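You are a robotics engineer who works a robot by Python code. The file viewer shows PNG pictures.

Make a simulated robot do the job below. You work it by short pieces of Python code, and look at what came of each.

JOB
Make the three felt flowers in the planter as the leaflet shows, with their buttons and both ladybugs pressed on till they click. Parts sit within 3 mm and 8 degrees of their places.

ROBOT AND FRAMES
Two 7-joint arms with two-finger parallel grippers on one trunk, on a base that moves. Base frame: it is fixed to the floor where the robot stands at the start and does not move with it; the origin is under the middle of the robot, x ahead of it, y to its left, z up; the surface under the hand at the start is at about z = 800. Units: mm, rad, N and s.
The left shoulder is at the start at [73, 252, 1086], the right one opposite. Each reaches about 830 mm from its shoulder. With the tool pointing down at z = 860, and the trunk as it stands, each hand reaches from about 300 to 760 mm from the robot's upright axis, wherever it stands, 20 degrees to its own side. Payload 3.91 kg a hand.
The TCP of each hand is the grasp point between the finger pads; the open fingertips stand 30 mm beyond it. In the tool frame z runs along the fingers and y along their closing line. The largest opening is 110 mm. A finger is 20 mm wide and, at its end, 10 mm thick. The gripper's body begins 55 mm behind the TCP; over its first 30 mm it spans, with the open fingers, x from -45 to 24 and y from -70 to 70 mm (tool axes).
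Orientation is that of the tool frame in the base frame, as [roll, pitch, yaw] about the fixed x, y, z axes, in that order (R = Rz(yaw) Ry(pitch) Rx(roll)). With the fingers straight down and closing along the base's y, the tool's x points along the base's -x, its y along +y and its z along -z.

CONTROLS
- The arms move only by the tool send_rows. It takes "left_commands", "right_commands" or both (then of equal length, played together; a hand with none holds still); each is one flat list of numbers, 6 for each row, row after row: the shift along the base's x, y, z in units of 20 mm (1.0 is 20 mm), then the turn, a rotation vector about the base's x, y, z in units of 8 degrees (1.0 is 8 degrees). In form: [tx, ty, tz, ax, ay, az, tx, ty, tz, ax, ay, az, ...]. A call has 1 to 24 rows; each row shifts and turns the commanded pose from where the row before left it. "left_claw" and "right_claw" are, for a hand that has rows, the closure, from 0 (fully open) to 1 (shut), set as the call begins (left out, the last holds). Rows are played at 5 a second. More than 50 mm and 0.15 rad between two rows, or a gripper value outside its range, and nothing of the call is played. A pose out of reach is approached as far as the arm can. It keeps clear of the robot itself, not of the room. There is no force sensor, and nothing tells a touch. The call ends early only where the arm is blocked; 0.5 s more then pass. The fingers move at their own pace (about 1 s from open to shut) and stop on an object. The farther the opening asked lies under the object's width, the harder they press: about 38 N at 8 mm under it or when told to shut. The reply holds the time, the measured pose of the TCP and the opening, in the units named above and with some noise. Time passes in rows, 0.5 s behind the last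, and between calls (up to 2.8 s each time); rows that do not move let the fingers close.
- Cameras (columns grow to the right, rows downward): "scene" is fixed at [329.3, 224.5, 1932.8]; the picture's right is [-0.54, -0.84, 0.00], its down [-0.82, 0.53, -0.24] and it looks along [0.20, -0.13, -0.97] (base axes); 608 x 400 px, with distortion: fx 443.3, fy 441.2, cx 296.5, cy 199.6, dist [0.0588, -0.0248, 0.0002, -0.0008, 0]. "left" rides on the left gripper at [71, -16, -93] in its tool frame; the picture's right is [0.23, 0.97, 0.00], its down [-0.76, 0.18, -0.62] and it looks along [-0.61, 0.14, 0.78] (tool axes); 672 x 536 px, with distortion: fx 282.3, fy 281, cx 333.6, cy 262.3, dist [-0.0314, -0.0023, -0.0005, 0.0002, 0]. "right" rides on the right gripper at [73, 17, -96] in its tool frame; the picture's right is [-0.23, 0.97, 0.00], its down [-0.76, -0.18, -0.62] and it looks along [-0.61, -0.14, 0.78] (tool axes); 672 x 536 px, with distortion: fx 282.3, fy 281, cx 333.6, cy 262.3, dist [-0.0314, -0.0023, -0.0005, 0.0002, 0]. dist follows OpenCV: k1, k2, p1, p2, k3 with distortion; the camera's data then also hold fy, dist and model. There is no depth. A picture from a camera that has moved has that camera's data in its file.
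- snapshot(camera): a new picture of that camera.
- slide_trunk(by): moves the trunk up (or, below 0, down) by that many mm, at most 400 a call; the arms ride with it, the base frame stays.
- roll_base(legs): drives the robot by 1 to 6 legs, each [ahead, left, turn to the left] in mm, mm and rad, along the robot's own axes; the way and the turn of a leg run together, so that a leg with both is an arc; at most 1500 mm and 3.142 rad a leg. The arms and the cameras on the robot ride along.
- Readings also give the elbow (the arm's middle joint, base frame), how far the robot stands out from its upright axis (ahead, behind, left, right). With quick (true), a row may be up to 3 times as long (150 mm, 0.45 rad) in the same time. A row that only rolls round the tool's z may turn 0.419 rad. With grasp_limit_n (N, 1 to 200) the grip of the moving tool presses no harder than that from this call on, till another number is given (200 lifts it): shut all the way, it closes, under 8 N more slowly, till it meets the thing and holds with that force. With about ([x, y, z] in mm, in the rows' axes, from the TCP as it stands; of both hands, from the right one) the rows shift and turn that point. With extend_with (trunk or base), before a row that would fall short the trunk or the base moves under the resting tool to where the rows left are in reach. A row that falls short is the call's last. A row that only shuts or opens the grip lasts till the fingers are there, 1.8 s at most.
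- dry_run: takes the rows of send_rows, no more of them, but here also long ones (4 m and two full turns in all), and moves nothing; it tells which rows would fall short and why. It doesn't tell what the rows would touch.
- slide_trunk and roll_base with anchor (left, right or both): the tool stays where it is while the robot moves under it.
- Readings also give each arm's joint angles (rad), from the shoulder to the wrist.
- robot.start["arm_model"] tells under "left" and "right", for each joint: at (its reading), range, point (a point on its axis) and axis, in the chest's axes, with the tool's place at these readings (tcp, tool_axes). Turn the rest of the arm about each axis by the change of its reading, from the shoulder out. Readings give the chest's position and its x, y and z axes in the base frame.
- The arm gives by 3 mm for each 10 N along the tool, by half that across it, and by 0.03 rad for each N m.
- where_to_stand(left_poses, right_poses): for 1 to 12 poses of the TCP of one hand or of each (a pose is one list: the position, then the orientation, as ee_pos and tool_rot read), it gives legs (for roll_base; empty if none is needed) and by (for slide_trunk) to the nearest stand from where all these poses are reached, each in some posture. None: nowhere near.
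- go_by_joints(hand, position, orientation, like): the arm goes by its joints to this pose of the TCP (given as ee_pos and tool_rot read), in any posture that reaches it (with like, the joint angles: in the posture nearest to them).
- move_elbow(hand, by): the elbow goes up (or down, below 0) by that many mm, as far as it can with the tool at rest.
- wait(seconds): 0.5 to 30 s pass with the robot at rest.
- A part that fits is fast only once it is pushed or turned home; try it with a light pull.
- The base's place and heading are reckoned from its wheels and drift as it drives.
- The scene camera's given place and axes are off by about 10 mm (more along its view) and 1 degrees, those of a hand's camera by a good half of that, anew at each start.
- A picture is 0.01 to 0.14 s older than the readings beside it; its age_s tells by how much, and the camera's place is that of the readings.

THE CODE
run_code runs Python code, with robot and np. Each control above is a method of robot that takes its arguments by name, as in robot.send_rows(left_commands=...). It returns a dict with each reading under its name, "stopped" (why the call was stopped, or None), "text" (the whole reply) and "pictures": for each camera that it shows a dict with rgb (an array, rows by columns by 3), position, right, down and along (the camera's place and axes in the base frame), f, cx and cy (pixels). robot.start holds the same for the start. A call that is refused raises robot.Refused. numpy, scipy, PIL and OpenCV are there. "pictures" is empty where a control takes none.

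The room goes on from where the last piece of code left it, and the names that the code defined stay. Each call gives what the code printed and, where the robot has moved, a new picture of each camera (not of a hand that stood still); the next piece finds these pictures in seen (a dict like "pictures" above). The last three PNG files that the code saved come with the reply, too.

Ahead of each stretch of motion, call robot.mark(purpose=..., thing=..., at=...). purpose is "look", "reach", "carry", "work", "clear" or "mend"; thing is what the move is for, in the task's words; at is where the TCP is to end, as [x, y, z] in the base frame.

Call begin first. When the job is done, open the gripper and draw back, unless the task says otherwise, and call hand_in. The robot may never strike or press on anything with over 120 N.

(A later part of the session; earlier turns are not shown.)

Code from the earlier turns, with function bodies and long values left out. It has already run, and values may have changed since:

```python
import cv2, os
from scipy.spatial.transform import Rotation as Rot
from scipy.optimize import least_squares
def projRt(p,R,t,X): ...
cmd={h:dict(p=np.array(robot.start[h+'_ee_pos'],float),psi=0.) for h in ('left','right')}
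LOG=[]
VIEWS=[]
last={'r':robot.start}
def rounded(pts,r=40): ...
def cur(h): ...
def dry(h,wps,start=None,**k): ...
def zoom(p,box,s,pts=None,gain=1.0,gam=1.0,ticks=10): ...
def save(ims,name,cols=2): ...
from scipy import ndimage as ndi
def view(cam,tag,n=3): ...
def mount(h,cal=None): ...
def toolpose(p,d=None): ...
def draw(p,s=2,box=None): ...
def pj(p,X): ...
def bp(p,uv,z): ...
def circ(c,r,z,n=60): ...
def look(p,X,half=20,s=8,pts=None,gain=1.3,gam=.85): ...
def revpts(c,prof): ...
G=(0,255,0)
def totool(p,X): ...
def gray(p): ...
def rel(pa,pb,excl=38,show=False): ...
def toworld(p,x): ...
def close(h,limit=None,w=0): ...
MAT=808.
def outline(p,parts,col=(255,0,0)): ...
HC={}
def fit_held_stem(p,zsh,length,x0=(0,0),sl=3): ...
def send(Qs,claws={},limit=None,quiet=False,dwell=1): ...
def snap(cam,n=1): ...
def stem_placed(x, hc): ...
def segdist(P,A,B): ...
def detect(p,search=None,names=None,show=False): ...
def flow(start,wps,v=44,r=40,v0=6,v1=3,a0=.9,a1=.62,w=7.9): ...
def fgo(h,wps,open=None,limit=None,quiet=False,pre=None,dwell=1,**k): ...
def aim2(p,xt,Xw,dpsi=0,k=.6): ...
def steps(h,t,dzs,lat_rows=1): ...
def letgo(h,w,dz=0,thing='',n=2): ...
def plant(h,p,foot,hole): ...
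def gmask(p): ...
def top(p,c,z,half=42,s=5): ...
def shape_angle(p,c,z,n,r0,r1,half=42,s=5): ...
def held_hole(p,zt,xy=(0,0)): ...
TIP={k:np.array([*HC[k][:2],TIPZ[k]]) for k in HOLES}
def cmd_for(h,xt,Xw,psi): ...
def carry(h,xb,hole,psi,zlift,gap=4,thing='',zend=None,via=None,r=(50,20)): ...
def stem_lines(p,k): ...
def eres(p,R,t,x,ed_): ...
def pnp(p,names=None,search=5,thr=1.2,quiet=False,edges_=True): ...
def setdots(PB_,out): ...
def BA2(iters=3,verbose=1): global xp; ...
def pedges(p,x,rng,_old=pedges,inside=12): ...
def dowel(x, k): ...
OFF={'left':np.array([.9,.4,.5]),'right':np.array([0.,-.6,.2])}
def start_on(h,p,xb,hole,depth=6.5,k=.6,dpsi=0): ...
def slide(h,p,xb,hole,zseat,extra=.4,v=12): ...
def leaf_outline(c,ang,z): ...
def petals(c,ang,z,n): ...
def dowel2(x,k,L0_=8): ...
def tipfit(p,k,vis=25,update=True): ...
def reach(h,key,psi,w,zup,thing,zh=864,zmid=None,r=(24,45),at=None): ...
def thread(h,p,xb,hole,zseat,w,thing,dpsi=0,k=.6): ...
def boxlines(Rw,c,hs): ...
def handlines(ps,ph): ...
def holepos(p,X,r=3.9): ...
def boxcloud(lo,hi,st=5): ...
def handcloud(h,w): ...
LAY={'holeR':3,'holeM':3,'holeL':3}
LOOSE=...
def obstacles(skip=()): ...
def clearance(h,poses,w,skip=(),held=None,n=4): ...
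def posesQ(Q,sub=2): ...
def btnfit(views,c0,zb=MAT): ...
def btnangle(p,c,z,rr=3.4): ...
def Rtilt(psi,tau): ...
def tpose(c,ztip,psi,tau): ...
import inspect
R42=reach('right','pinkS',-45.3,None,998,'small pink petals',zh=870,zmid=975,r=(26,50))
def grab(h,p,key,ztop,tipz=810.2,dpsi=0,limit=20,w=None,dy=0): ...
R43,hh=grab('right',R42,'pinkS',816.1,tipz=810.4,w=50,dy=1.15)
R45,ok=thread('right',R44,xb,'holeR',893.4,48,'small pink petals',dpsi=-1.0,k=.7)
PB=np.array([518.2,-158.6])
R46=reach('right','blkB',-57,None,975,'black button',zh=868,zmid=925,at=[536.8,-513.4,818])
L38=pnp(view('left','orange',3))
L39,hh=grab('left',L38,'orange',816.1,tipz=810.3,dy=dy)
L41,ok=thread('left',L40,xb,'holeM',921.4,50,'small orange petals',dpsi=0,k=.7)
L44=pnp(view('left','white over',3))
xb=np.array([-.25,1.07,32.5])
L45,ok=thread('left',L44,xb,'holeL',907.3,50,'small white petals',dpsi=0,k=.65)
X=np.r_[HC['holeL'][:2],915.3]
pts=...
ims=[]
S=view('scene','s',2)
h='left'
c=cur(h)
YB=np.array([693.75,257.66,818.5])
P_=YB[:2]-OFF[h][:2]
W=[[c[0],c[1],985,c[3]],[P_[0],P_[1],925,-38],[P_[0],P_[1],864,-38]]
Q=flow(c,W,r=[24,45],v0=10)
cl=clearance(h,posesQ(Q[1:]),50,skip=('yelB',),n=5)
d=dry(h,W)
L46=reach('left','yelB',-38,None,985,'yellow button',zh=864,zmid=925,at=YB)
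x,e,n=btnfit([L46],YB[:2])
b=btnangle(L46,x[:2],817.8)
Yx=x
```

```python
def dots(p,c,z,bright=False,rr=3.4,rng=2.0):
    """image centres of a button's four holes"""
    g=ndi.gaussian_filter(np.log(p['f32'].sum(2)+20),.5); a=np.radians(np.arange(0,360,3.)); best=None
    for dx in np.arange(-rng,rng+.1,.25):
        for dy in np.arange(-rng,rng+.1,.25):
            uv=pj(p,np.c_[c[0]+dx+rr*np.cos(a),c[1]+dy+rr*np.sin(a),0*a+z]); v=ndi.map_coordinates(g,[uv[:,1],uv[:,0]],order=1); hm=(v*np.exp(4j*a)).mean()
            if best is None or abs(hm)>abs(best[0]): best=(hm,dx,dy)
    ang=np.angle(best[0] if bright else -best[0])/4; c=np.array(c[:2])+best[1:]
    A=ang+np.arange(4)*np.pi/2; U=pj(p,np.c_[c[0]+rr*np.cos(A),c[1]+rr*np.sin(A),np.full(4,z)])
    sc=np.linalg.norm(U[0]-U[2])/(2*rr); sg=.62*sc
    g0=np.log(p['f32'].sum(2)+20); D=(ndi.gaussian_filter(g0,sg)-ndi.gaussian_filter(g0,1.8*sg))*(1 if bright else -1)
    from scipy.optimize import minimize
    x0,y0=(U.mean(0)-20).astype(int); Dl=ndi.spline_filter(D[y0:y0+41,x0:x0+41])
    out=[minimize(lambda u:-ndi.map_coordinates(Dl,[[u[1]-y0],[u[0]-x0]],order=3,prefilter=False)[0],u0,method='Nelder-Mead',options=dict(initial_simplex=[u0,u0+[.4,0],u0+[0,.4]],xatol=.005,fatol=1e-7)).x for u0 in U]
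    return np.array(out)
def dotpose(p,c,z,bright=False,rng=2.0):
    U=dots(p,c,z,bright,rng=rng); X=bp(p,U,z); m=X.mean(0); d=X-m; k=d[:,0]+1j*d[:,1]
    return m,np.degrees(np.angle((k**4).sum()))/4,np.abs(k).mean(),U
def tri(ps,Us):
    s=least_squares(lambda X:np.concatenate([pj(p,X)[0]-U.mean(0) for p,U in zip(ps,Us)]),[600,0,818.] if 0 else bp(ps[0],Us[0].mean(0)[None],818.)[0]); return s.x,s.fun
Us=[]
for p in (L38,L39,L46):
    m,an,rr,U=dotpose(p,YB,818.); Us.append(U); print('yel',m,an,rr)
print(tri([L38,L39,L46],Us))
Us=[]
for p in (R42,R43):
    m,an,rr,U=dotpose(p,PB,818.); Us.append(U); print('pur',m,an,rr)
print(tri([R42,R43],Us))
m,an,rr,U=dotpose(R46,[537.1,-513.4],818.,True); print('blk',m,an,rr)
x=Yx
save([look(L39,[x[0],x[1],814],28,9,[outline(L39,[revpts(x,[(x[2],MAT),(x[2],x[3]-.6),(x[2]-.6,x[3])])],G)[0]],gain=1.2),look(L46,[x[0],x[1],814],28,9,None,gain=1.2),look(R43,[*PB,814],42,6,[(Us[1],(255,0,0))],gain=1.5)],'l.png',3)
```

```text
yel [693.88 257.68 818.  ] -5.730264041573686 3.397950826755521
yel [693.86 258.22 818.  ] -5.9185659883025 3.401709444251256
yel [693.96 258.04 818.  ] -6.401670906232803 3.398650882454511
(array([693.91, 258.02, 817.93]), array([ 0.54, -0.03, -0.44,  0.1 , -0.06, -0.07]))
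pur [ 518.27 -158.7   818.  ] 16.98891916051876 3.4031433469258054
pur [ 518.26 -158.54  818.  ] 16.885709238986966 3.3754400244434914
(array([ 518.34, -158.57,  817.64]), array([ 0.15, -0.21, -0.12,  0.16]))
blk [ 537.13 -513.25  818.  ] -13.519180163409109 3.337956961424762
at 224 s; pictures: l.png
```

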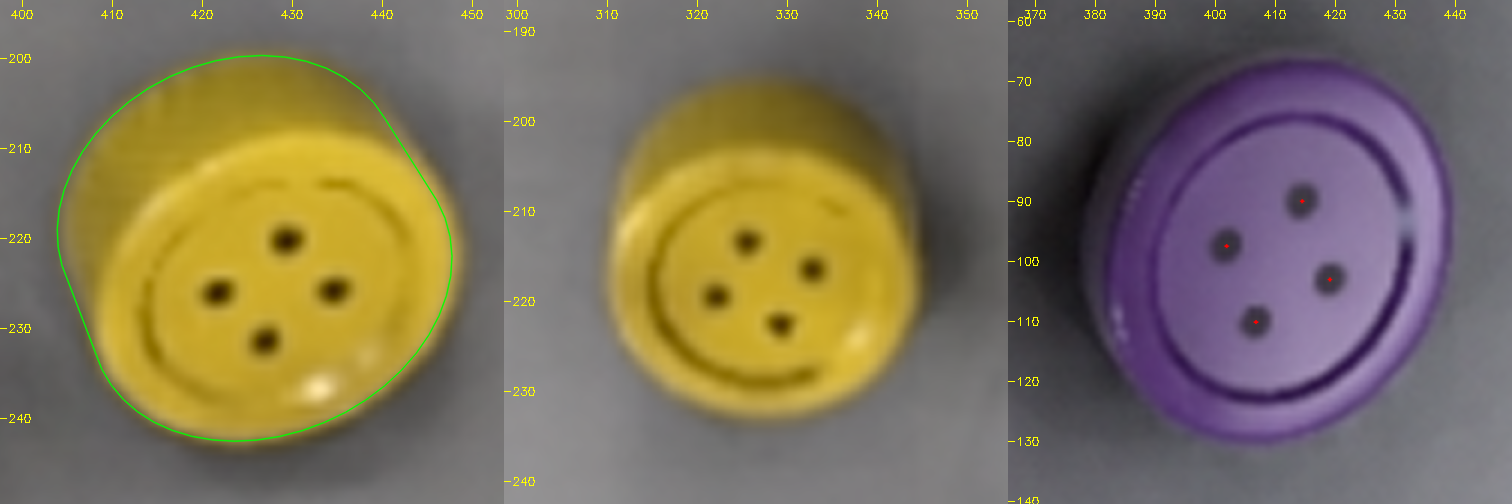

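```python
BZ=818.0
def grab_btn(h,p,c0,tipz=810.0,bright=False,w=32,k=.6):
    H=dotpose(p,c0,BZ,bright)[0]; t=aim2(p,[0,0,30],[H[0],H[1],tipz],0,k=k); c=cur(h); m=t.copy(); m[2]=c[2]-9
    fgo(h,[m,t],open=w,r=5,v=14,v0=5,dwell=0,quiet=True); close(h,200)
    q=pnp(view(h,'btn held',3)); m,an,rr,U=dotpose(q,toworld(q,[0,0,22]),BZ,bright); hh=totool(q,m)
    print('held (tool)',hh,'angle',an,'rr',rr,'tips z',toworld(q,[0,0,30])[2].round(2),'world',m,'before',H)
    return q,hh,an,U
L47,hh,an,U=grab_btn('left',L46,YB,tipz=810.0)
save([zoom(L47,(270,180,390,300),6,[(U,(255,0,0))],1.3,.85)],'m.png')
```

```text
t=225.3 left cmd [693.26 257.65 839.31 -38.  ] read [694.1 257.6 838.2] [  0.15   0.   -37.79] grip 19.6 q [ 2.02  0.55 -1.63  0.85  1.58 -1.45 -0.36]
  edges 0  sd [0.33 1.14 0.81] left btn held 1 med 0.02 d [ 0.1  -0.08  0.2   0.56 -0.4  -0.38] {}
held (tool) [ 0.59 -0.23 20.94] angle -5.6890092409395185 rr 3.362101069025011 tips z 808.94 world [693.25 257.46 818.  ] before [693.96 258.04 818.  ]
at 225 s; pictures: scene, left, m.png
```

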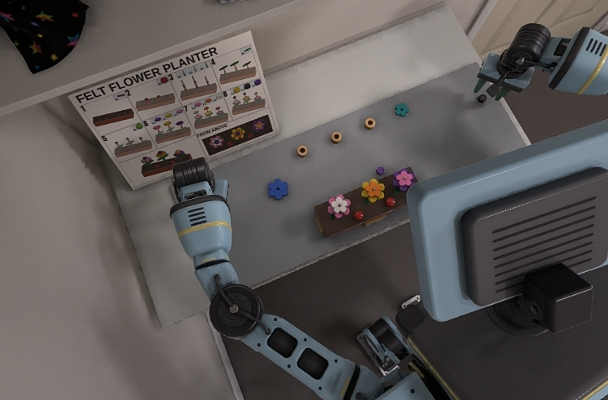

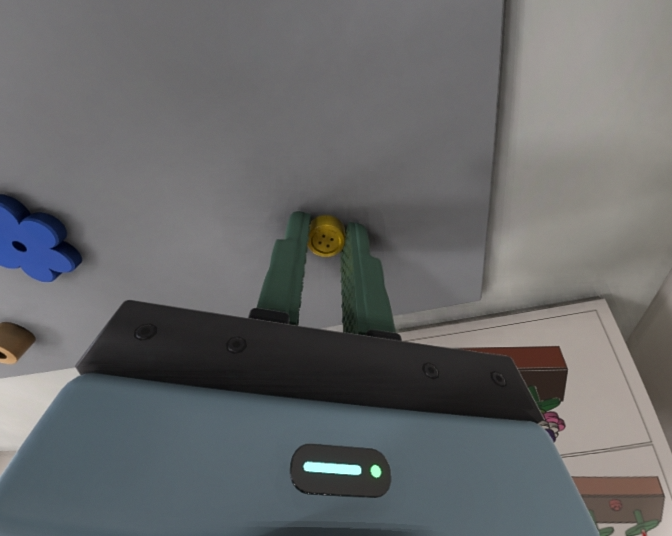

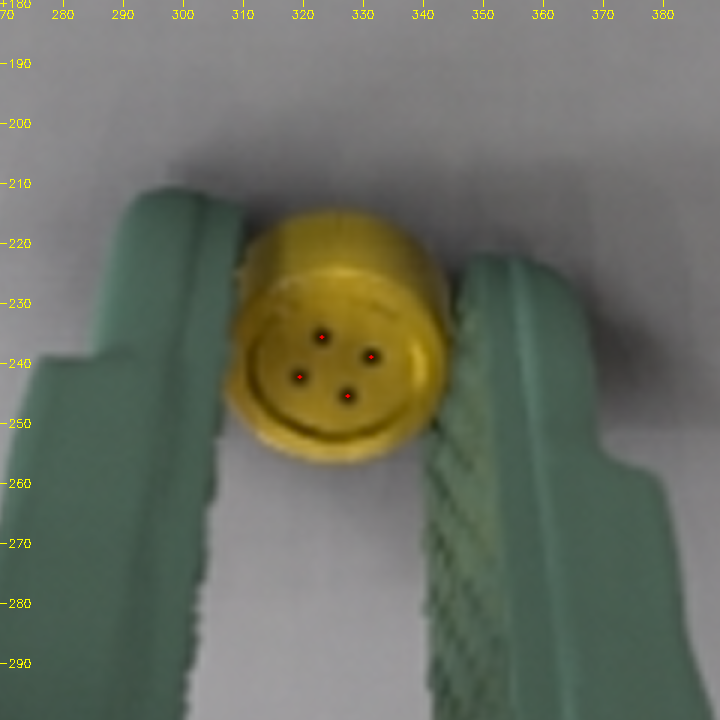

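```python
LOOSE.pop('yelB',None)
xb=hh+[0,0,10]; psi=-38+35.4-(-5.9); h='left'; c=cur(h); t=cmd_for(h,xb,TIP['holeR']+[0,0,4],psi)
a=c.copy(); a[2]=990; b=t.copy(); b[2]=max(990,t[2]+24)
Q=flow(c,[a,b,t],r=[70,30],v0=7)
cl=clearance(h,posesQ(Q[2:-4]),20,held=10.3,n=4); print(cl,t); d=dry(h,[a,b,t]); print(d); assert cl[0][1]>10 and 'every row' in d
carry('left',xb,'holeR',psi,990,gap=4,thing='yellow button',zend=901.5+31,r=(70,30))
L48=pnp(view('left','yel over',3))
T_=toworld(L48,hh); m,an,rr,U=dotpose(L48,T_,T_[2]); print('held',totool(L48,m),an,rr)
F=toworld(L48,xb); print('underside',F,'tip',TIP['holeR'])
save([zoom(L48,(270,170,390,290),6,[(pj(L48,TIP['holeR']),(255,0,0)),(pj(L48,F),(0,255,0)),(pj(L48,petals(TIP['holeR'],-27.6,901.3,5)),(255,0,0),1)],1.0,1)],'n.png')
```

```text
[(('finger', 'holeM dowel'), 24.9), (('held', 'holeM dowel'), 26.8), (('held', 'holeM small'), 29.4), (('finger', 'holeM small'), 30.4)] [ 455.42 -166.55  944.04    3.3 ]
every row is in reach
t=229.5 left cmd [ 455.42 -166.55  944.04    3.3 ] read [ 455.8 -166.9  944.2] [-0.09 -0.11  3.01] grip 19.6 q [ 2.27 -0.01 -1.61  1.56  1.73 -1.54  1.62]
  edges 55 0.11 sd [0.19 0.15 0.23] left yel over 9 med 0.09 d [-0.07 -0.19 -0.29  0.68 -0.43  0.46] {}
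held [ 0.51 -0.2  20.94] 35.18792404729329 3.3797168173408827
underside [ 455.63 -167.28  913.55] tip [ 455.75 -166.42  909.6 ]
at 229 s; pictures: scene, left, n.png
```

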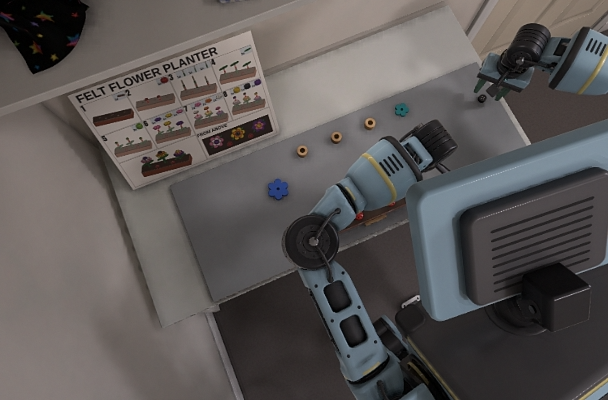

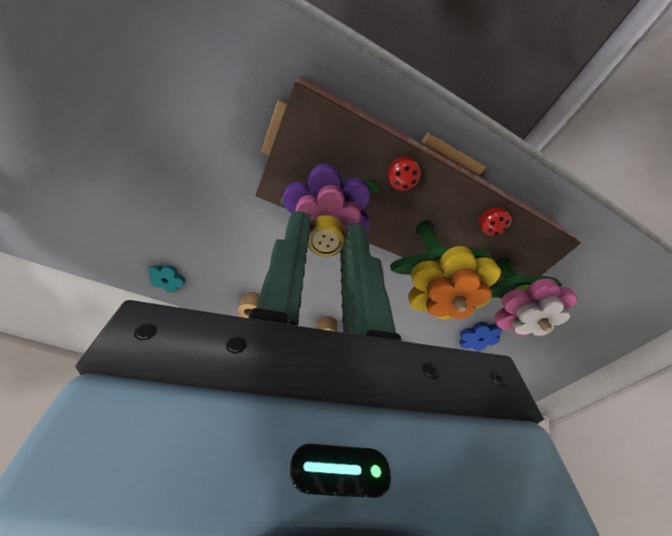

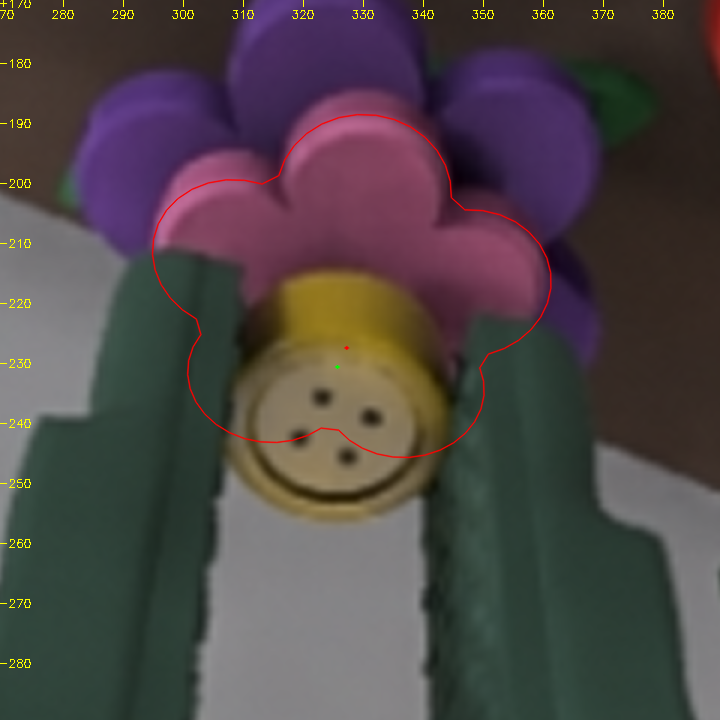

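```python
xb=np.array([.55,-.21,30.94]); hh=xb-[0,0,10]
L49=start_on('left',L48,xb,'holeR',depth=6.5,k=.65)
def btn_state(p,hh,bright=False):
    T_=toworld(p,hh); m,an,rr,U=dotpose(p,T_,T_[2],bright); print('  dots px',U.mean(0).round(2),'tool',totool(p,m),'ang',round(an,1),'tcp-cmd',p['d'][3:]); return U
U49=btn_state(L49,hh); U48=btn_state(L48,hh)
save([zoom(L49,(270,170,390,290),6,[(pj(L49,TIP['holeR']),(255,0,0)),(pj(L49,petals(TIP['holeR'],-27.6,901.3,5)),(255,0,0),1)],1.0,1)],'o.png')
```

```text
t=230.7 left cmd [ 455.43 -166.01  933.59    3.3 ] read [ 454.1 -167.2  935.7] [-0.09 -0.11  3.01] grip 19.6 q [ 2.25 -0.   -1.62  1.57  1.72 -1.52  1.62]
  edges 53 0.09 sd [0.23 0.15 0.26] left on 8 med 0.13 d [-0.05 -0.25 -0.3  -0.5  -0.32  1.55] {}
underside [ 454.53 -166.6   904.19] tip [ 455.75 -166.42  909.6 ] depth 5.41
  dots px [325.38 240.77] tool [ 0.5  -0.21 20.94] ang 35.3 tcp-cmd [-0.5  -0.32  1.55]
  dots px [325.39 240.77] tool [ 0.5  -0.2  20.94] ang 35.2 tcp-cmd [ 0.68 -0.43  0.46]
at 231 s; pictures: scene, left, o.png
```

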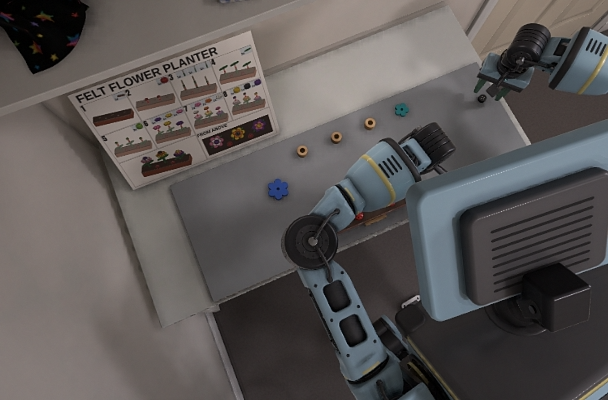

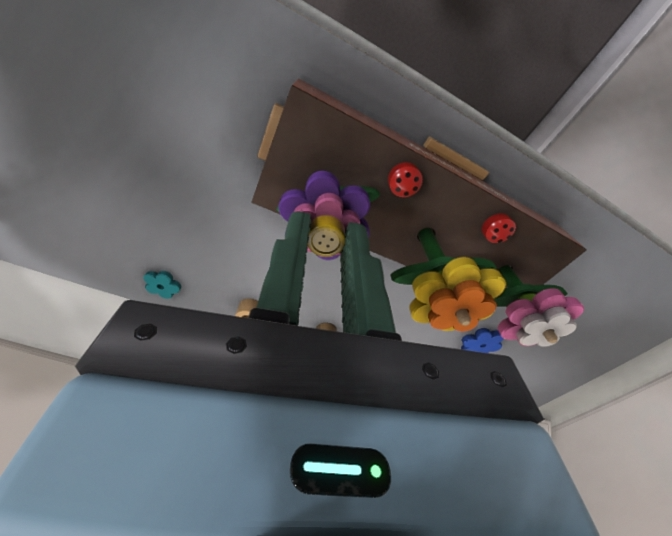

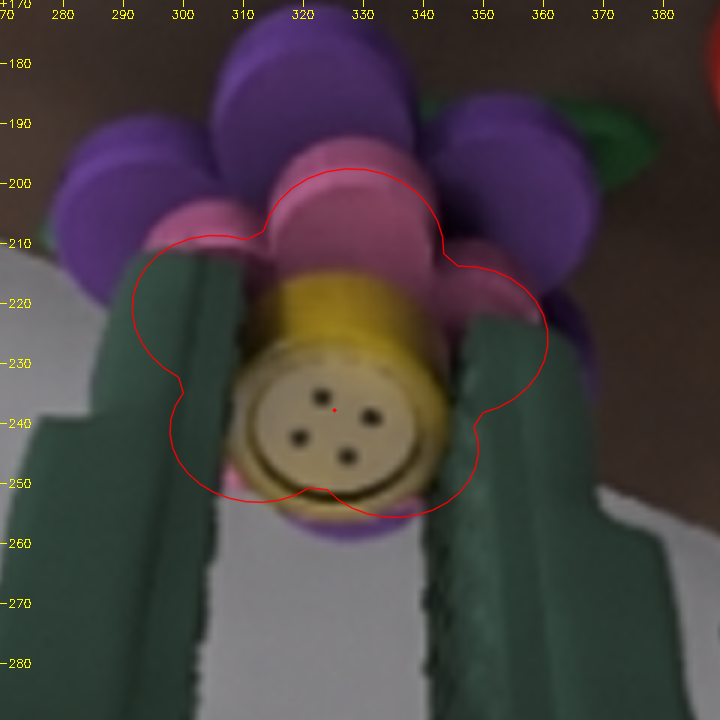

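```python
h='left'; c=cur(h); t=c.copy(); t[0]+=.5; t[1]-=.1
robot.mark(purpose='work',thing='yellow button',at=[455.6,-166.4,932.2])
send({h:steps(h,t,[931.3,928.8,926.3,923.8,922.0,922.0])})
L50=pnp(view('left','yel press',3)); print('underside',toworld(L50,xb)); U=btn_state(L50,hh)
save([zoom(p,(270,170,390,290),6,None,1.2,.9) for p in (L49,L50)],'p.png')
```

```text
t=232.0 left cmd [ 455.93 -166.11  922.      3.3 ] read [ 454.4 -166.8  934. ] [-0.38 -0.4   2.96] grip 19.6 q [ 2.26 -0.   -1.63  1.57  1.72 -1.51  1.62]
  edges 53 0.1 sd [0.19 0.15 0.23] left yel press 8 med 0.14 d [-0.29 -0.46 -0.29 -0.64 -0.3  11.67] {}
underside [ 455.   -166.81  902.73]
  dots px [325.39 240.77] tool [ 0.5  -0.21 20.94] ang 35.4 tcp-cmd [-0.64 -0.3  11.67]
at 232 s; pictures: scene, p.png
```

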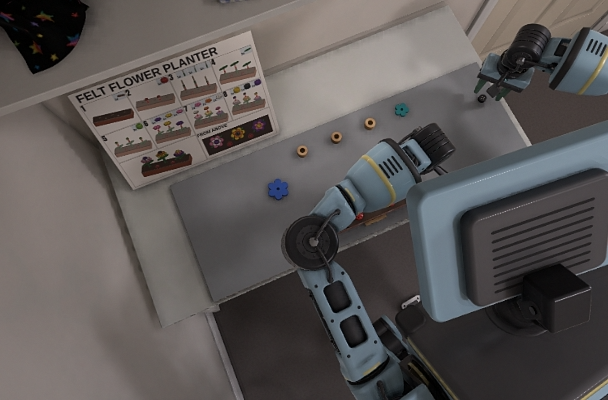

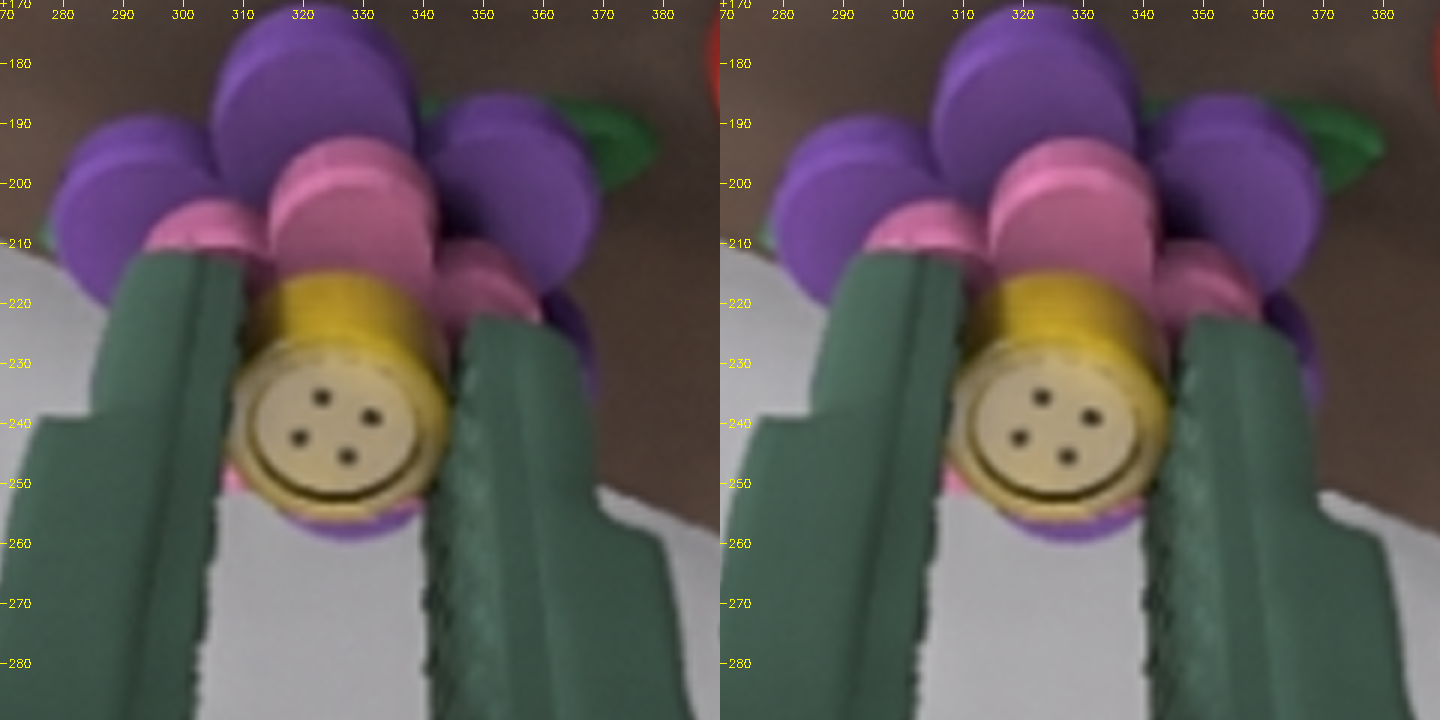

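```python
def lk(pa,pb,pts,win=11):
    f1,st,_=cv2.calcOpticalFlowPyrLK(gray(pa),gray(pb),np.float32(pts)[:,None],None,winSize=(win,win),maxLevel=1,criteria=(3,100,1e-4)); return f1[:,0]-np.float32(pts)
pts=[(330,194),(317,200),(340,200),(306,204),(296,209),(352,212),(323,172),(294,190),(281,200),(354,187),(366,196),(377,194),(327,257),(323,236),(331,239),(300,213)]
for q,d in zip(pts,lk(L49,L50,pts)): print(q,d)
# what 1 mm of descent along the axis would give
for X in ([12,0,33.],[20,0,33],[29,0,41]):
    R_,t_=mount('left'); print(X,projRt(L49,R_,t_,np.array(X)-[0,0,1])-projRt(L49,R_,t_,np.array(X,float)))
L50b=dict(L50); rel(L49,L50b,excl=75)
print(L49['age_s'] if 'age_s' in L49 else L49.keys())
```

```text
(330, 194) [0.46 0.13]
(317, 200) [0.18 0.17]
(340, 200) [0.36 0.13]
(306, 204) [0.03 0.15]
(296, 209) [0.14 0.08]
(352, 212) [0.23 0.09]
(323, 172) [ 0.16 -0.06]
(294, 190) [ 0.16 -0.07]
(281, 200) [-0.23  0.05]
(354, 187) [0.73 0.2 ]
(366, 196) [0.9  0.28]
(377, 194) [ 1.36 -0.94]
(327, 257) [-0.15  0.09]
(323, 236) [ 0.01 -0.01]
(331, 239) [0.01 0.01]
(300, 213) [0.14 0.14]
[12, 0, 33.0] [[-0.01  0.89]]
[20, 0, 33] [[0.01 0.85]]
[29, 0, 41] [[0.03 0.73]]
rel: n 88 med px 0.15 move [ 0.69  0.09 -1.38] rot [-0.36 -0.01  0.04] tcp [ 455.63 -166.23  933.76] minus cmd [-0.3  -0.13 11.76]
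0.132
at 232 s; pictures: none, as the robot has not moved
```

```python
h='left'; c=cur(h); t=c.copy(); t[0]+=.2
robot.mark(purpose='work',thing='yellow button',at=[455.6,-166.4,938.2])
send({h:steps(h,t,[927,932,935.5,937.8])})
L51=pnp(view('left','yel pull',3)); print('underside',toworld(L51,xb)); U=btn_state(L51,hh)
for q,d in zip(pts,lk(L49,L51,pts)): print(q,d)
save([zoom(p,(270,160,390,280),6,None,1.2,.9) for p in (L49,L51)],'q.png')
```

```text
t=233.1 left cmd [ 456.13 -166.11  937.8     3.3 ] read [ 456.1 -166.5  938.7] [-0.03 -0.11  3.01] grip 19.6 q [ 2.27 -0.   -1.62  1.57  1.73 -1.52  1.62]
  edges 52 0.1 sd [0.19 0.15 0.23] left yel pull 9 med 0.14 d [-0.09 -0.2  -0.3  -0.56 -0.24  0.02] {}
underside [ 455.14 -166.63  906.88]
  dots px [325.4  240.83] tool [ 0.47 -0.19 20.94] ang 35.4 tcp-cmd [-0.56 -0.24  0.02]
(330, 194) [0.07 0.19]
(317, 200) [0.26 0.09]
(340, 200) [0.42 0.31]
(306, 204) [-0.06  0.25]
(296, 209) [0.14 0.06]
(352, 212) [ 0.19 -0.04]
(323, 172) [ 0.01 -0.07]
(294, 190) [ 0.07 -0.27]
(281, 200) [-0.25  0.07]
(354, 187) [-0.08 -0.42]
(366, 196) [0.78 0.29]
(377, 194) [ 0.35 -0.15]
(327, 257) [-0.24  0.11]
(323, 236) [-0.06  0.08]
(331, 239) [0.05 0.05]
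(300, 213) [0.03 0.13]
at 233 s; pictures: scene, left, q.png
```

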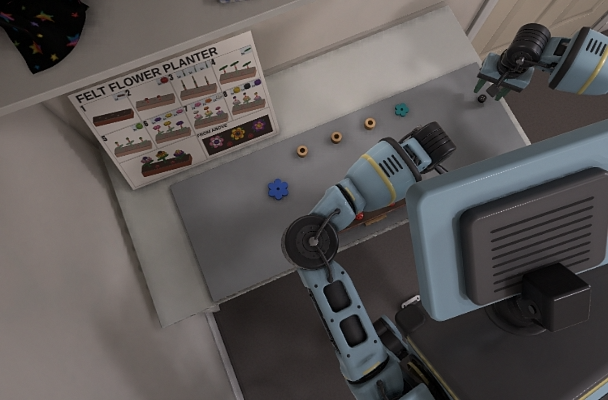

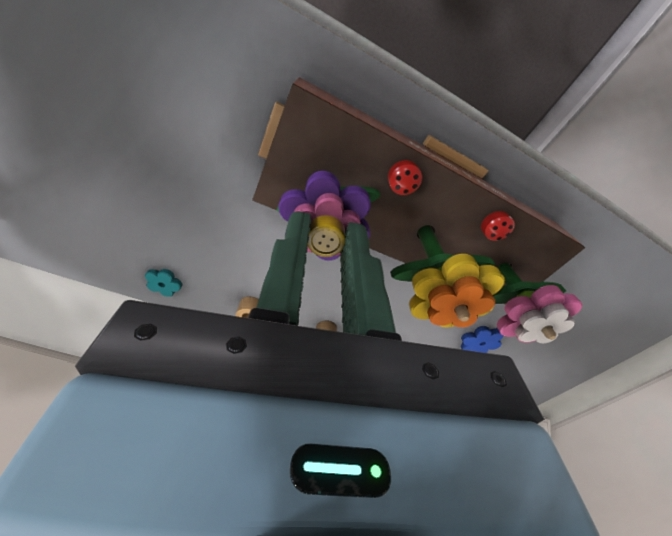

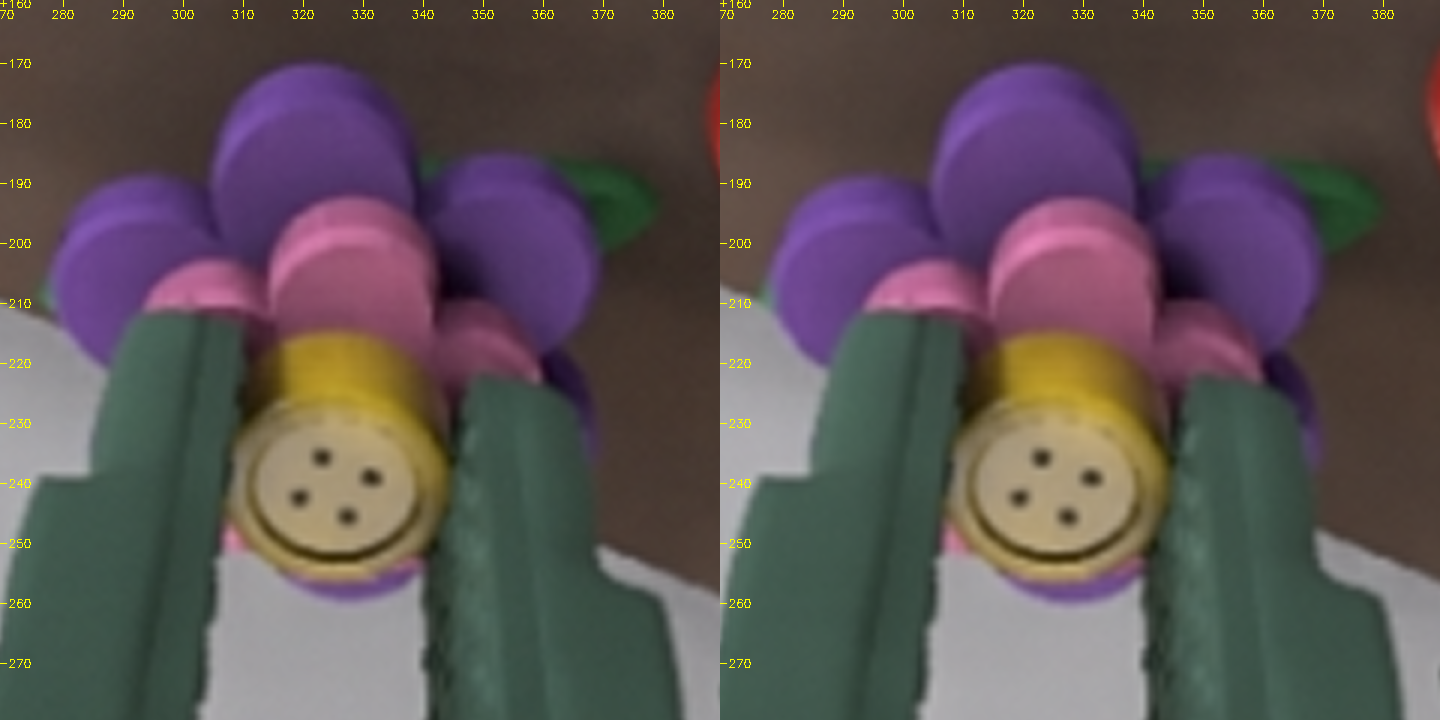

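```python
# edge points of the petals in the hover view (flower at rest), followed into the pull view
def warpview(pa,pb,z,dX):
    """picture pa redrawn as pb would see the plane z moved by dX"""
    H_,W_=pb['f32'].shape[:2]; u,v=np.meshgrid(np.arange(270,390),np.arange(150,290)); X=bp(pb,np.c_[u.ravel(),v.ravel()].astype(float),z+dX[2])-dX
    uv=pj(pa,X); return np.stack([ndi.map_coordinates(pa['f32'][...,c],[uv[:,1],uv[:,0]],order=3) for c in range(3)],-1).reshape(140,120,3)
B=toworld(L51,xb)
for name,z0,box in (('small',901.3,(314,197,344,209)),('big',893.3,(306,174,338,190))):
    res=[]
    for dz in np.arange(0,6.1,.25):
        dX=np.r_[B[:2]-TIP['holeR'][:2],dz]; A=warpview(L48,L51,z0,dX); Bm=L51['f32'][150:290,270:390]
        x0,y0,x1,y1=box; a=A[y0-150:y1-150,x0-270:x1-270].sum(2); b=Bm[y0-150:y1-150,x0-270:x1-270].sum(2)
        res.append((np.corrcoef(np.diff(a,axis=0).ravel(),np.diff(b,axis=0).ravel())[0,1],dz))
    print(name,max(res),'gap',B[2]-(901.3+max(res)[1]))
print([(i,p['tag'],p['cam']) for i,p in enumerate(VIEWS)][:40])
import os; print(sorted(os.listdir('.')))
```

```text
small (np.float64(0.9240047329882817), np.float64(4.75)) gap 0.8314722700660013
big (np.float64(0.9020659734899097), np.float64(5.0)) gap 0.5814722700660013
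[(0, 'start', 'left'), (1, 'start', 'right'), (2, 'start', 'scene'), (3, 'base', 'left'), (4, 'base', 'right'), (5, 'base', 'scene'), (6, 'a1', 'left'), (7, 'bug2', 'left'), (8, 'bug2g', 'left'), (9, 'bug2held', 'left'), (10, 'studR', 'left'), (11, 'on', 'left'), (12, 'press', 'left'), (13, 'press', 'left'), (14, 'pull', 'left'), (15, 'pull', 'left'), (16, 'bug1', 'left'), (17, 'bug1held', 'left'), (18, 'studL', 'left'), (19, 'on', 'left'), (20, 'press', 'left'), (21, 'pull', 'left'), (22, 'free', 'left'), (23, 'short', 'left'), (24, 'shortg', 'left'), (25, 'shortheld', 'left'), (26, 'holeR', 'left'), (27, 'mouth', 'left'), (28, 'in', 'left'), (29, 'down', 'left'), (30, 'free', 'left'), (31, 's3', 'scene'), (32, 'a2', 'right'), (33, 'park', 'left'), (34, 'med', 'right'), (35, 'medheld', 'right'), (36, 'holeL', 'right'), (37, 'in', 'right'), (38, 'seat', 'right'), (39, 'tall', 'right')]
['.link', '.mark', '.new', '.shown', 'a.png', 'b.png', 'c.png', 'd.png', 'e.png', 'f.png', 'g.png', 'h.png', 'i.png', 'j.png', 'k.png', 'l.png', 'm.png', 'n.png', 'now.json', 'o.png', 'p.png', 'pics', 'printed.txt', 'q.png', 'r.png', 's.png']
at 233 s; pictures: none, as the robot has not moved
```

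```python
h='left'; c=cur(h); t=c.copy(); t[0]+=.2
robot.mark(purpose='work',thing='yellow button',at=[455.5,-166.5,933.7])
send({h:steps(h,t,[935.5,933.5,932.2])})
L52=pnp(view('left','yel down',2)); print('underside',toworld(L52,xb))
assert toworld(L52,xb)[2]<904
letgo(h,40,0,'yellow button')
L53=pnp(view('left','yel free',3))
X=np.r_[HC['holeR'][:2],912.5]
for z in (912,912.5,913): print(z,dotpose(L53,X,z)[:3])
save([zoom(p,(270,160,390,280),6,None,1.2,.9) for p in (L52,L53)],'r1.png')
```

```text
t=234.0 left cmd [ 456.33 -166.11  932.2     3.3 ] read [ 455.  -166.2  934.3] [-0.03 -0.11  3.01] grip 19.6 q [ 2.26 -0.   -1.62  1.57  1.72 -1.52  1.62]
  edges 53 0.11 sd [0.23 0.15 0.25] left yel down 8 med 0.13 d [-0.06 -0.29 -0.33 -0.87 -0.19  1.85] {}
underside [ 455.08 -166.57  903.11]
  edges 43 0.1 sd [0.19 0.15 0.23] left yel free 8 med 0.1 d [-0.08 -0.27  0.21 -0.98 -0.18  0.8 ] {}
912 (array([ 456.28, -166.11,  912.  ]), np.float64(35.26855810590691), np.float64(3.4258356217425328))
912.5 (array([ 455.94, -166.2 ,  912.5 ]), np.float64(35.265963200765015), np.float64(3.412161436936051))
913 (array([ 455.6 , -166.28,  913.  ]), np.float64(35.270567861006235), np.float64(3.3981011159838164))
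at 235 s; pictures: scene, left, r1.png
```

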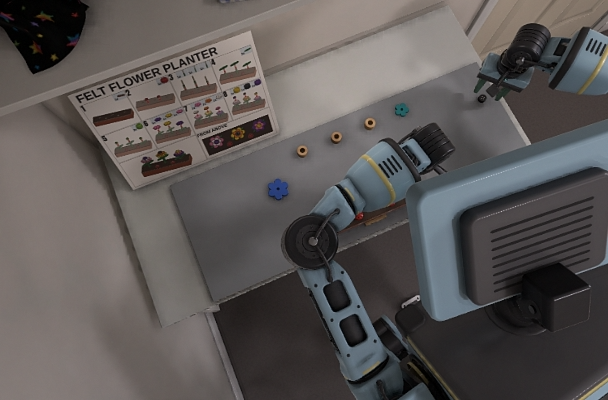

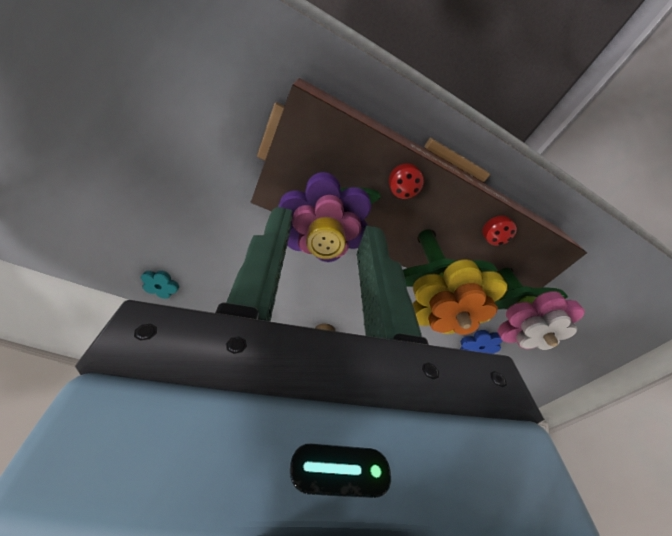

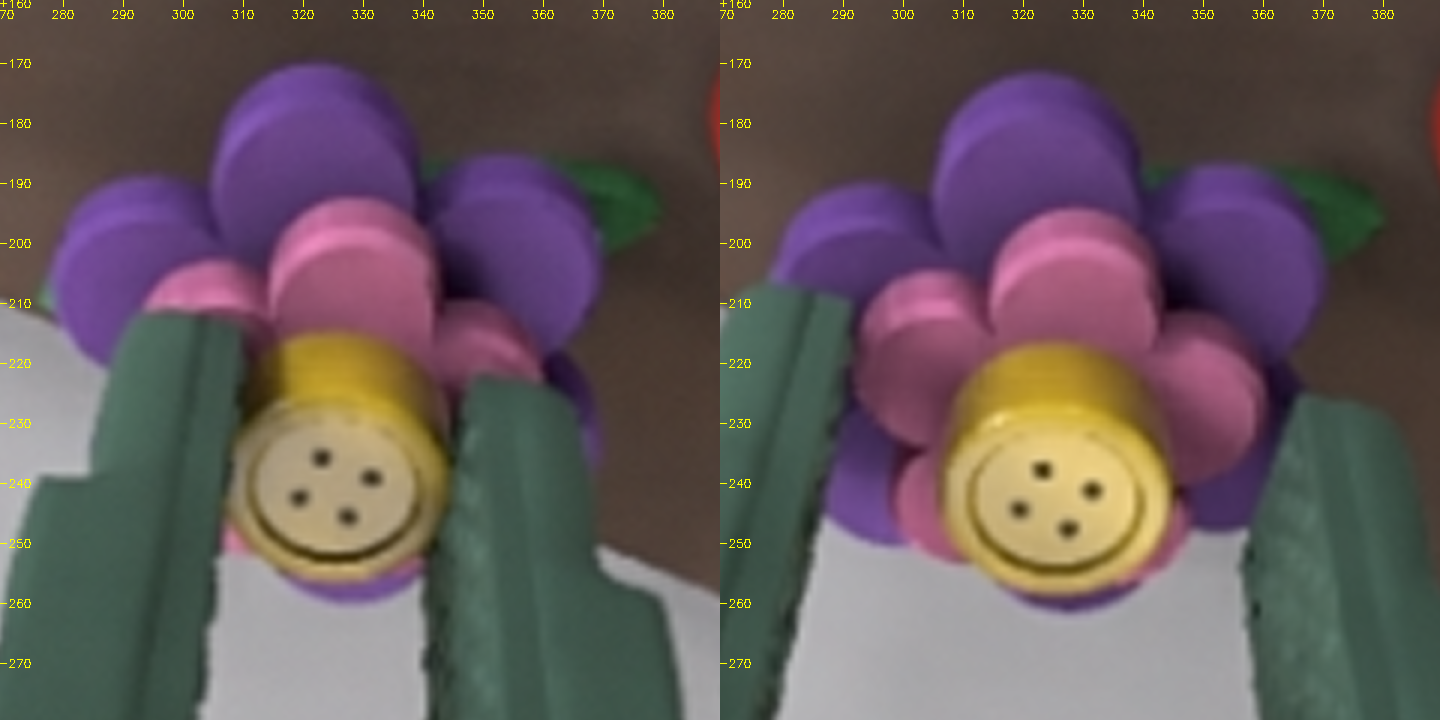

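```python
LAY['holeR']=6
TAU={'left':0.,'right':0.}
def cur5(h): return np.r_[cur(h),TAU[h]]
def flow5(start,wps,v=44,r=40,v0=6,v1=3,a0=.9,a1=.62,w=7.5):
    path=rounded([start]+list(wps),r); d=np.diff(path,axis=0)
    c=np.r_[0,np.cumsum(np.maximum(np.linalg.norm(d[:,:3],axis=1),np.linalg.norm(d[:,3:],axis=1)*v/w)+1e-9)]
    s=np.linspace(0,c[-1],2000); vel=np.minimum(v,np.minimum(v0+a0*s,v1+a1*(c[-1]-s)))
    T=np.r_[0,np.cumsum(np.diff(s)/((vel[1:]+vel[:-1])/2))]; n=max(1,int(np.ceil(T[-1])))
    sk=np.interp(np.linspace(0,T[-1],n+1),T,s)
    return np.array([np.interp(sk,c,path[:,j]) for j in range(5)]).T
def rows5(Q):
    Rs=[Rtilt(q[3],q[4]) for q in Q]
    return np.array([np.r_[(Q[i+1][:3]-Q[i][:3])/20,np.degrees(Rot.from_matrix(Rs[i+1]@Rs[i].T).as_rotvec())/8] for i in range(len(Q)-1)])
def poses5(Q,sub=2):
    Q=np.array(Q,float); Q=np.vstack([np.linspace(Q[i],Q[i+1],sub,endpoint=False) for i in range(len(Q)-1)]+[Q[-1:]]); return [(Rtilt(q[3],q[4]),q[:3]) for q in Q]
def send5(h,Q,w=None,dwell=1):
    Q=np.vstack([Q]+[Q[-1:]]*dwell); assert len(Q)<=25
    kw={h+'_commands':[float(x) for x in rows5(Q).ravel()]}
    if w is not None: kw[h+'_claw']=float(1-w/110)
    r=robot.send_rows(**kw); cmd[h]=dict(p=Q[-1,:3].copy(),psi=Q[-1,3]); TAU[h]=Q[-1,4]; last['r']=r
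    LOG.append(dict(r={k:v for k,v in r.items() if k!='pictures'},cmd={h:cur(h) for h in cmd}))
    if r['stopped']: print('STOPPED',r['stopped'],r['text'])
    Rr=Rot.from_euler('xyz',r[h+'_tool_rot']).as_matrix()
    print(f"t={r['t']:.1f}",h,'cmd',cur5(h),'read',np.array(r[h+'_ee_pos']),'rot err',np.degrees(Rot.from_matrix(Rr@Rtilt(*Q[-1,3:]).T).as_rotvec()),'grip',r[h+'_grip_width'],'q',np.array(r[h+'_joint angles']))
    return r
def dry5(h,pts): return robot.dry_run(**{h+'_commands':[float(x) for x in rows5(np.array([cur5(h)]+list(pts),float)).ravel()]})['text']
PB=np.array([518.3,-158.6]); h='left'; c=cur5(h)
print([j['range'] for j in robot.start['arm_model']['left']['joints']] if 'joints' in robot.start['arm_model']['left'] else robot.start['arm_model']['left'])
for psi,tau in ((-12,10),(-14,12),(-12,14)):
    R=Rtilt(psi,tau); g=np.r_[PB,815]-R@[0,0,26.3]; hov=g+[0,0,24]
    W=[[c[0],c[1],960,c[3],0],[hov[0]+4,hov[1],950,psi,tau],[*hov,psi,tau],[*g,psi,tau]]
    Q=flow5(c,W[:3],r=[16,25],v0=8)
    print(psi,tau,len(Q),'way',clearance(h,poses5(Q[1:]),40,skip=('purB',),n=4)); print('   grip',clearance(h,poses5([[*hov,psi,tau],[*g,psi,tau]],4),32,skip=('purB',),n=4))
    p2=psi+18.5; R2=Rtilt(p2,tau); t=TIP['holeL']+[0,0,4]-R2@(R.T@(np.r_[PB,808]-g))
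    W2=[[*g[:2],990,psi,tau],[*t[:2],990,p2,tau],[*t,p2,tau],[*(t-[0,0,20]),p2,tau]]
    Q2=flow5(np.r_[g,psi,tau],W2[:3],r=[30,25],v0=7); print('   carry',clearance(h,poses5(Q2[:-4]),20,skip=('purB',),held=10.3,n=4))
    print('   ',dry5(h,W+W2))
```

```text
{'at': [2.56528, 0.66951, -1.51163, 1.99858, 2.04465, -1.72491, 1.37741], 'range': [[-1.15192, 2.96706], [-0.40143, 2.56563], [-2.56563, 2.56563], [0.03491, 2.51327], [-2.86234, 2.86234], [-2.00713, 2.00713], [-3.00197, 3.00197]], 'point': [[20.0, 182.0, 0.0], [20.0, 252.0, 0.0], [62.7, 314.0, 65.6], [170.9, 435.0, 235.4], [194.5, 346.9, 282.7], [212.2, 144.3, 330.5], [240.3, 144.3, 283.3]], 'axis': [[0.0, -1.0, 0.0], [-0.8384, 0.0, 0.545], [-0.4274, -0.6205, -0.6575], [0.857, -0.0463, -0.5133], [-0.0848, 0.9697, -0.2291], [-0.8434, -0.1923, -0.5016], [-0.5112, 0.0, 0.8595]], 'slides': [False, False, False, False, False, False, False], 'tcp': [309.3, 144.3, 167.2], 'tool_axes': [[-0.8595, 0.0, -0.5112], [0.0, 1.0, 0.0], [0.5112, 0.0, -0.8595]]}
-12 10 10 way [(('finger', 'holeR button'), 9.6), (('finger', 'holeR small'), 12.1), (('finger', 'planter'), 14.8), (('finger', 'holeR dowel'), 16.6)]
   grip [(('finger', 'planter'), 14.9), (('body', 'holeM big'), 15.9), (('body', 'holeM small'), 21.2), (('body', 'holeR big'), 21.8)]
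   carry [(('finger', 'planter'), 15.2), (('held', 'planter'), 15.5), (('body', 'holeM big'), 15.9), (('finger', 'holeR big'), 20.1)]
    every row is in reach
-14 12 10 way [(('finger', 'holeR button'), 9.7), (('finger', 'holeR small'), 12.8), (('finger', 'planter'), 13.7), (('finger', 'holeR dowel'), 16.8)]
   grip [(('finger', 'planter'), 14.0), (('body', 'holeM big'), 21.6), (('body', 'holeR big'), 24.0), (('camera', 'holeR button'), 24.2)]
   carry [(('finger', 'planter'), 14.4), (('held', 'planter'), 15.4), (('finger', 'holeR big'), 19.4), (('body', 'holeM big'), 21.6)]
    every row is in reach
-12 14 10 way [(('finger', 'holeR button'), 9.7), (('finger', 'holeR small'), 12.7), (('finger', 'planter'), 14.7), (('finger', 'holeR dowel'), 16.8)]
   grip [(('finger', 'planter'), 14.8), (('body', 'holeM big'), 23.4), (('camera', 'holeR button'), 26.3), (('body', 'holeR big'), 27.7)]
   carry [(('finger', 'planter'), 15.1), (('held', 'planter'), 15.3), (('finger', 'holeR big'), 20.0), (('held', 'holeR big'), 23.1)]
    every row is in reach
at 235 s; pictures: scene
```

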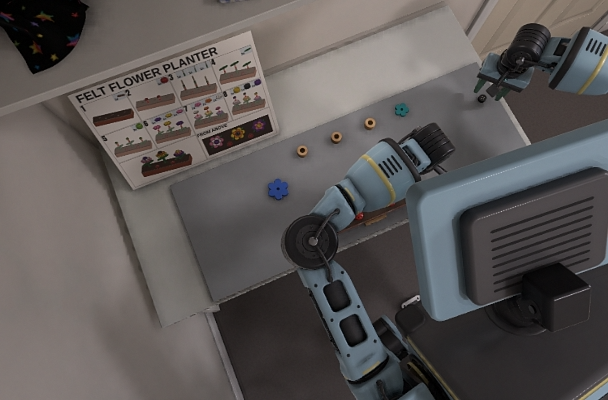

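```python
h='left'; c=cur5(h); psi,tau=-13,11
R=Rtilt(psi,tau); g=np.r_[PB,815]-R@[0,0,26.3]-OFF[h]; hov=g+[0,0,24]
W=[[c[0],c[1],962,c[3],0],[hov[0]+5,hov[1],952,psi,tau],[*hov,psi,tau]]
Q=flow5(c,W,r=[16,25],v0=8,v=36)
robot.mark(purpose='reach',thing='purple button',at=[float(x) for x in g])
send5(h,Q)
L54=pnp(view('left','purB',3))
m,an,rr,U=dotpose(L54,PB,BZ); print(m,an,rr, 'tool',totool(L54,m))
print('tcp',toolpose(L54)[1],'tips',toworld(L54,[0,0,30]))
save([draw(L54)],'s1.png')
```

```text
t=237.0 left cmd [ 522.29 -160.13  864.32  -13.     11.  ] read [ 522.6 -159.8  865.6] rot err [-0.22 -0.07 -0.06] grip 39.5 q [ 2.07 -0.1  -1.66  1.11  1.74 -1.58  0.98]
  edges 59 0.11 sd [0.07 0.1  0.2 ] left purB 7 med 0.1 d [ 2.25 10.83 -0.07  0.06 -0.21  0.16] {}
[ 518.07 -158.82  818.  ] 17.14105385043177 3.3803236590346635 tool [-4.48  0.72 46.48]
tcp [ 522.35 -160.34  864.47] tips [ 516.72 -159.17  835.03]
at 237 s; pictures: scene, left, s1.png
```

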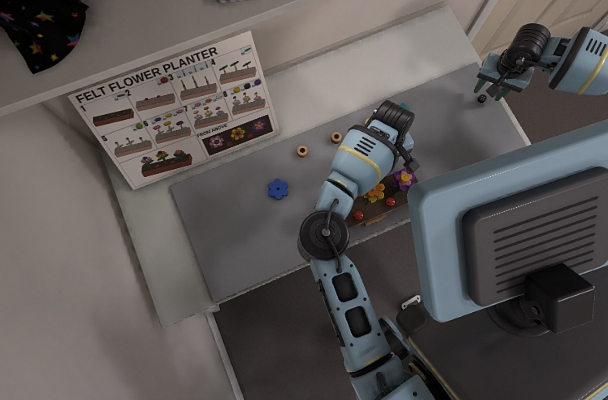

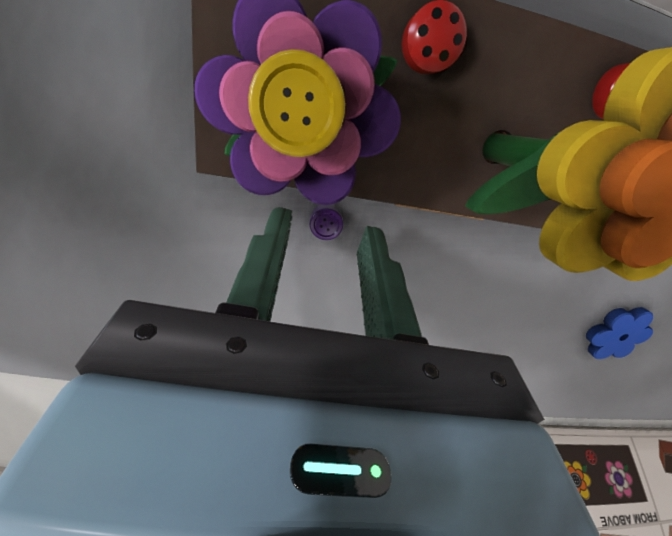

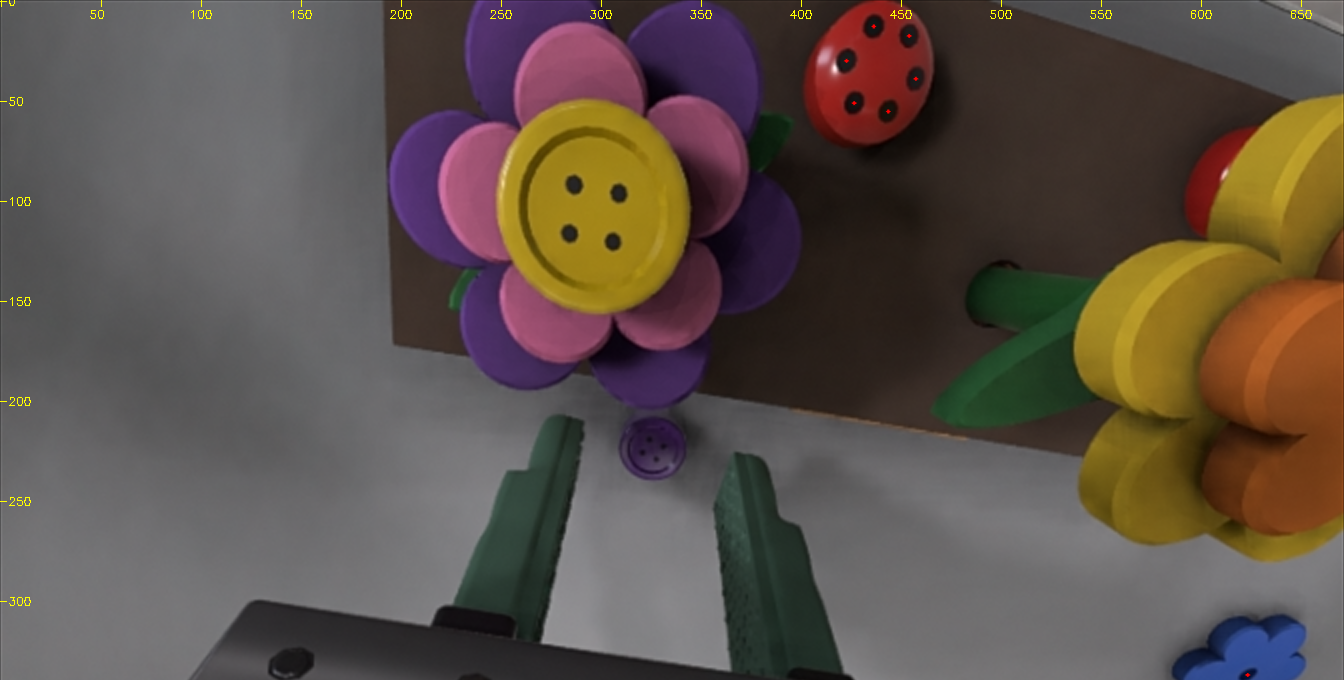

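```python
h='left'; p=L54; t=aim2(p,[0,0,26.3],[518.15,-158.75,815.2],0,k=.6); c=cur(h); mm=t.copy(); mm[2]=c[2]-9
fgo(h,[mm,t],open=32,r=5,v=12,v0=5,dwell=0,quiet=True); close(h,200)
L55=pnp(view(h,'pur held',3)); print('tips',toworld(L55,[0,0,30]),'button in tool',totool(L55,[518.15,-158.75,818]))
save([draw(L55),zoom(L55,(270,180,390,300),5,[(pj(L55,[518.15,-158.75,818]),(255,0,0))],1.5,.8)],'t.png')
```

```text
t=238.8 left cmd [ 522.69 -159.81  840.72  -13.  ] read [ 522.7 -159.7  840.9] [ -0.21  10.89 -13.1 ] grip 19.6 q [ 2.04 -0.1  -1.67  1.1   1.72 -1.56  0.97]
  edges 43 0.1 sd [0.07 0.09 0.22] left pur held 3 med 0.06 d [ 2.19 10.75 -0.06 -0.3  -0.68  0.19] {}
tips [ 516.8  -159.35  811.46] button in tool [ 0.09  0.86 23.35]
at 239 s; pictures: scene, left
```

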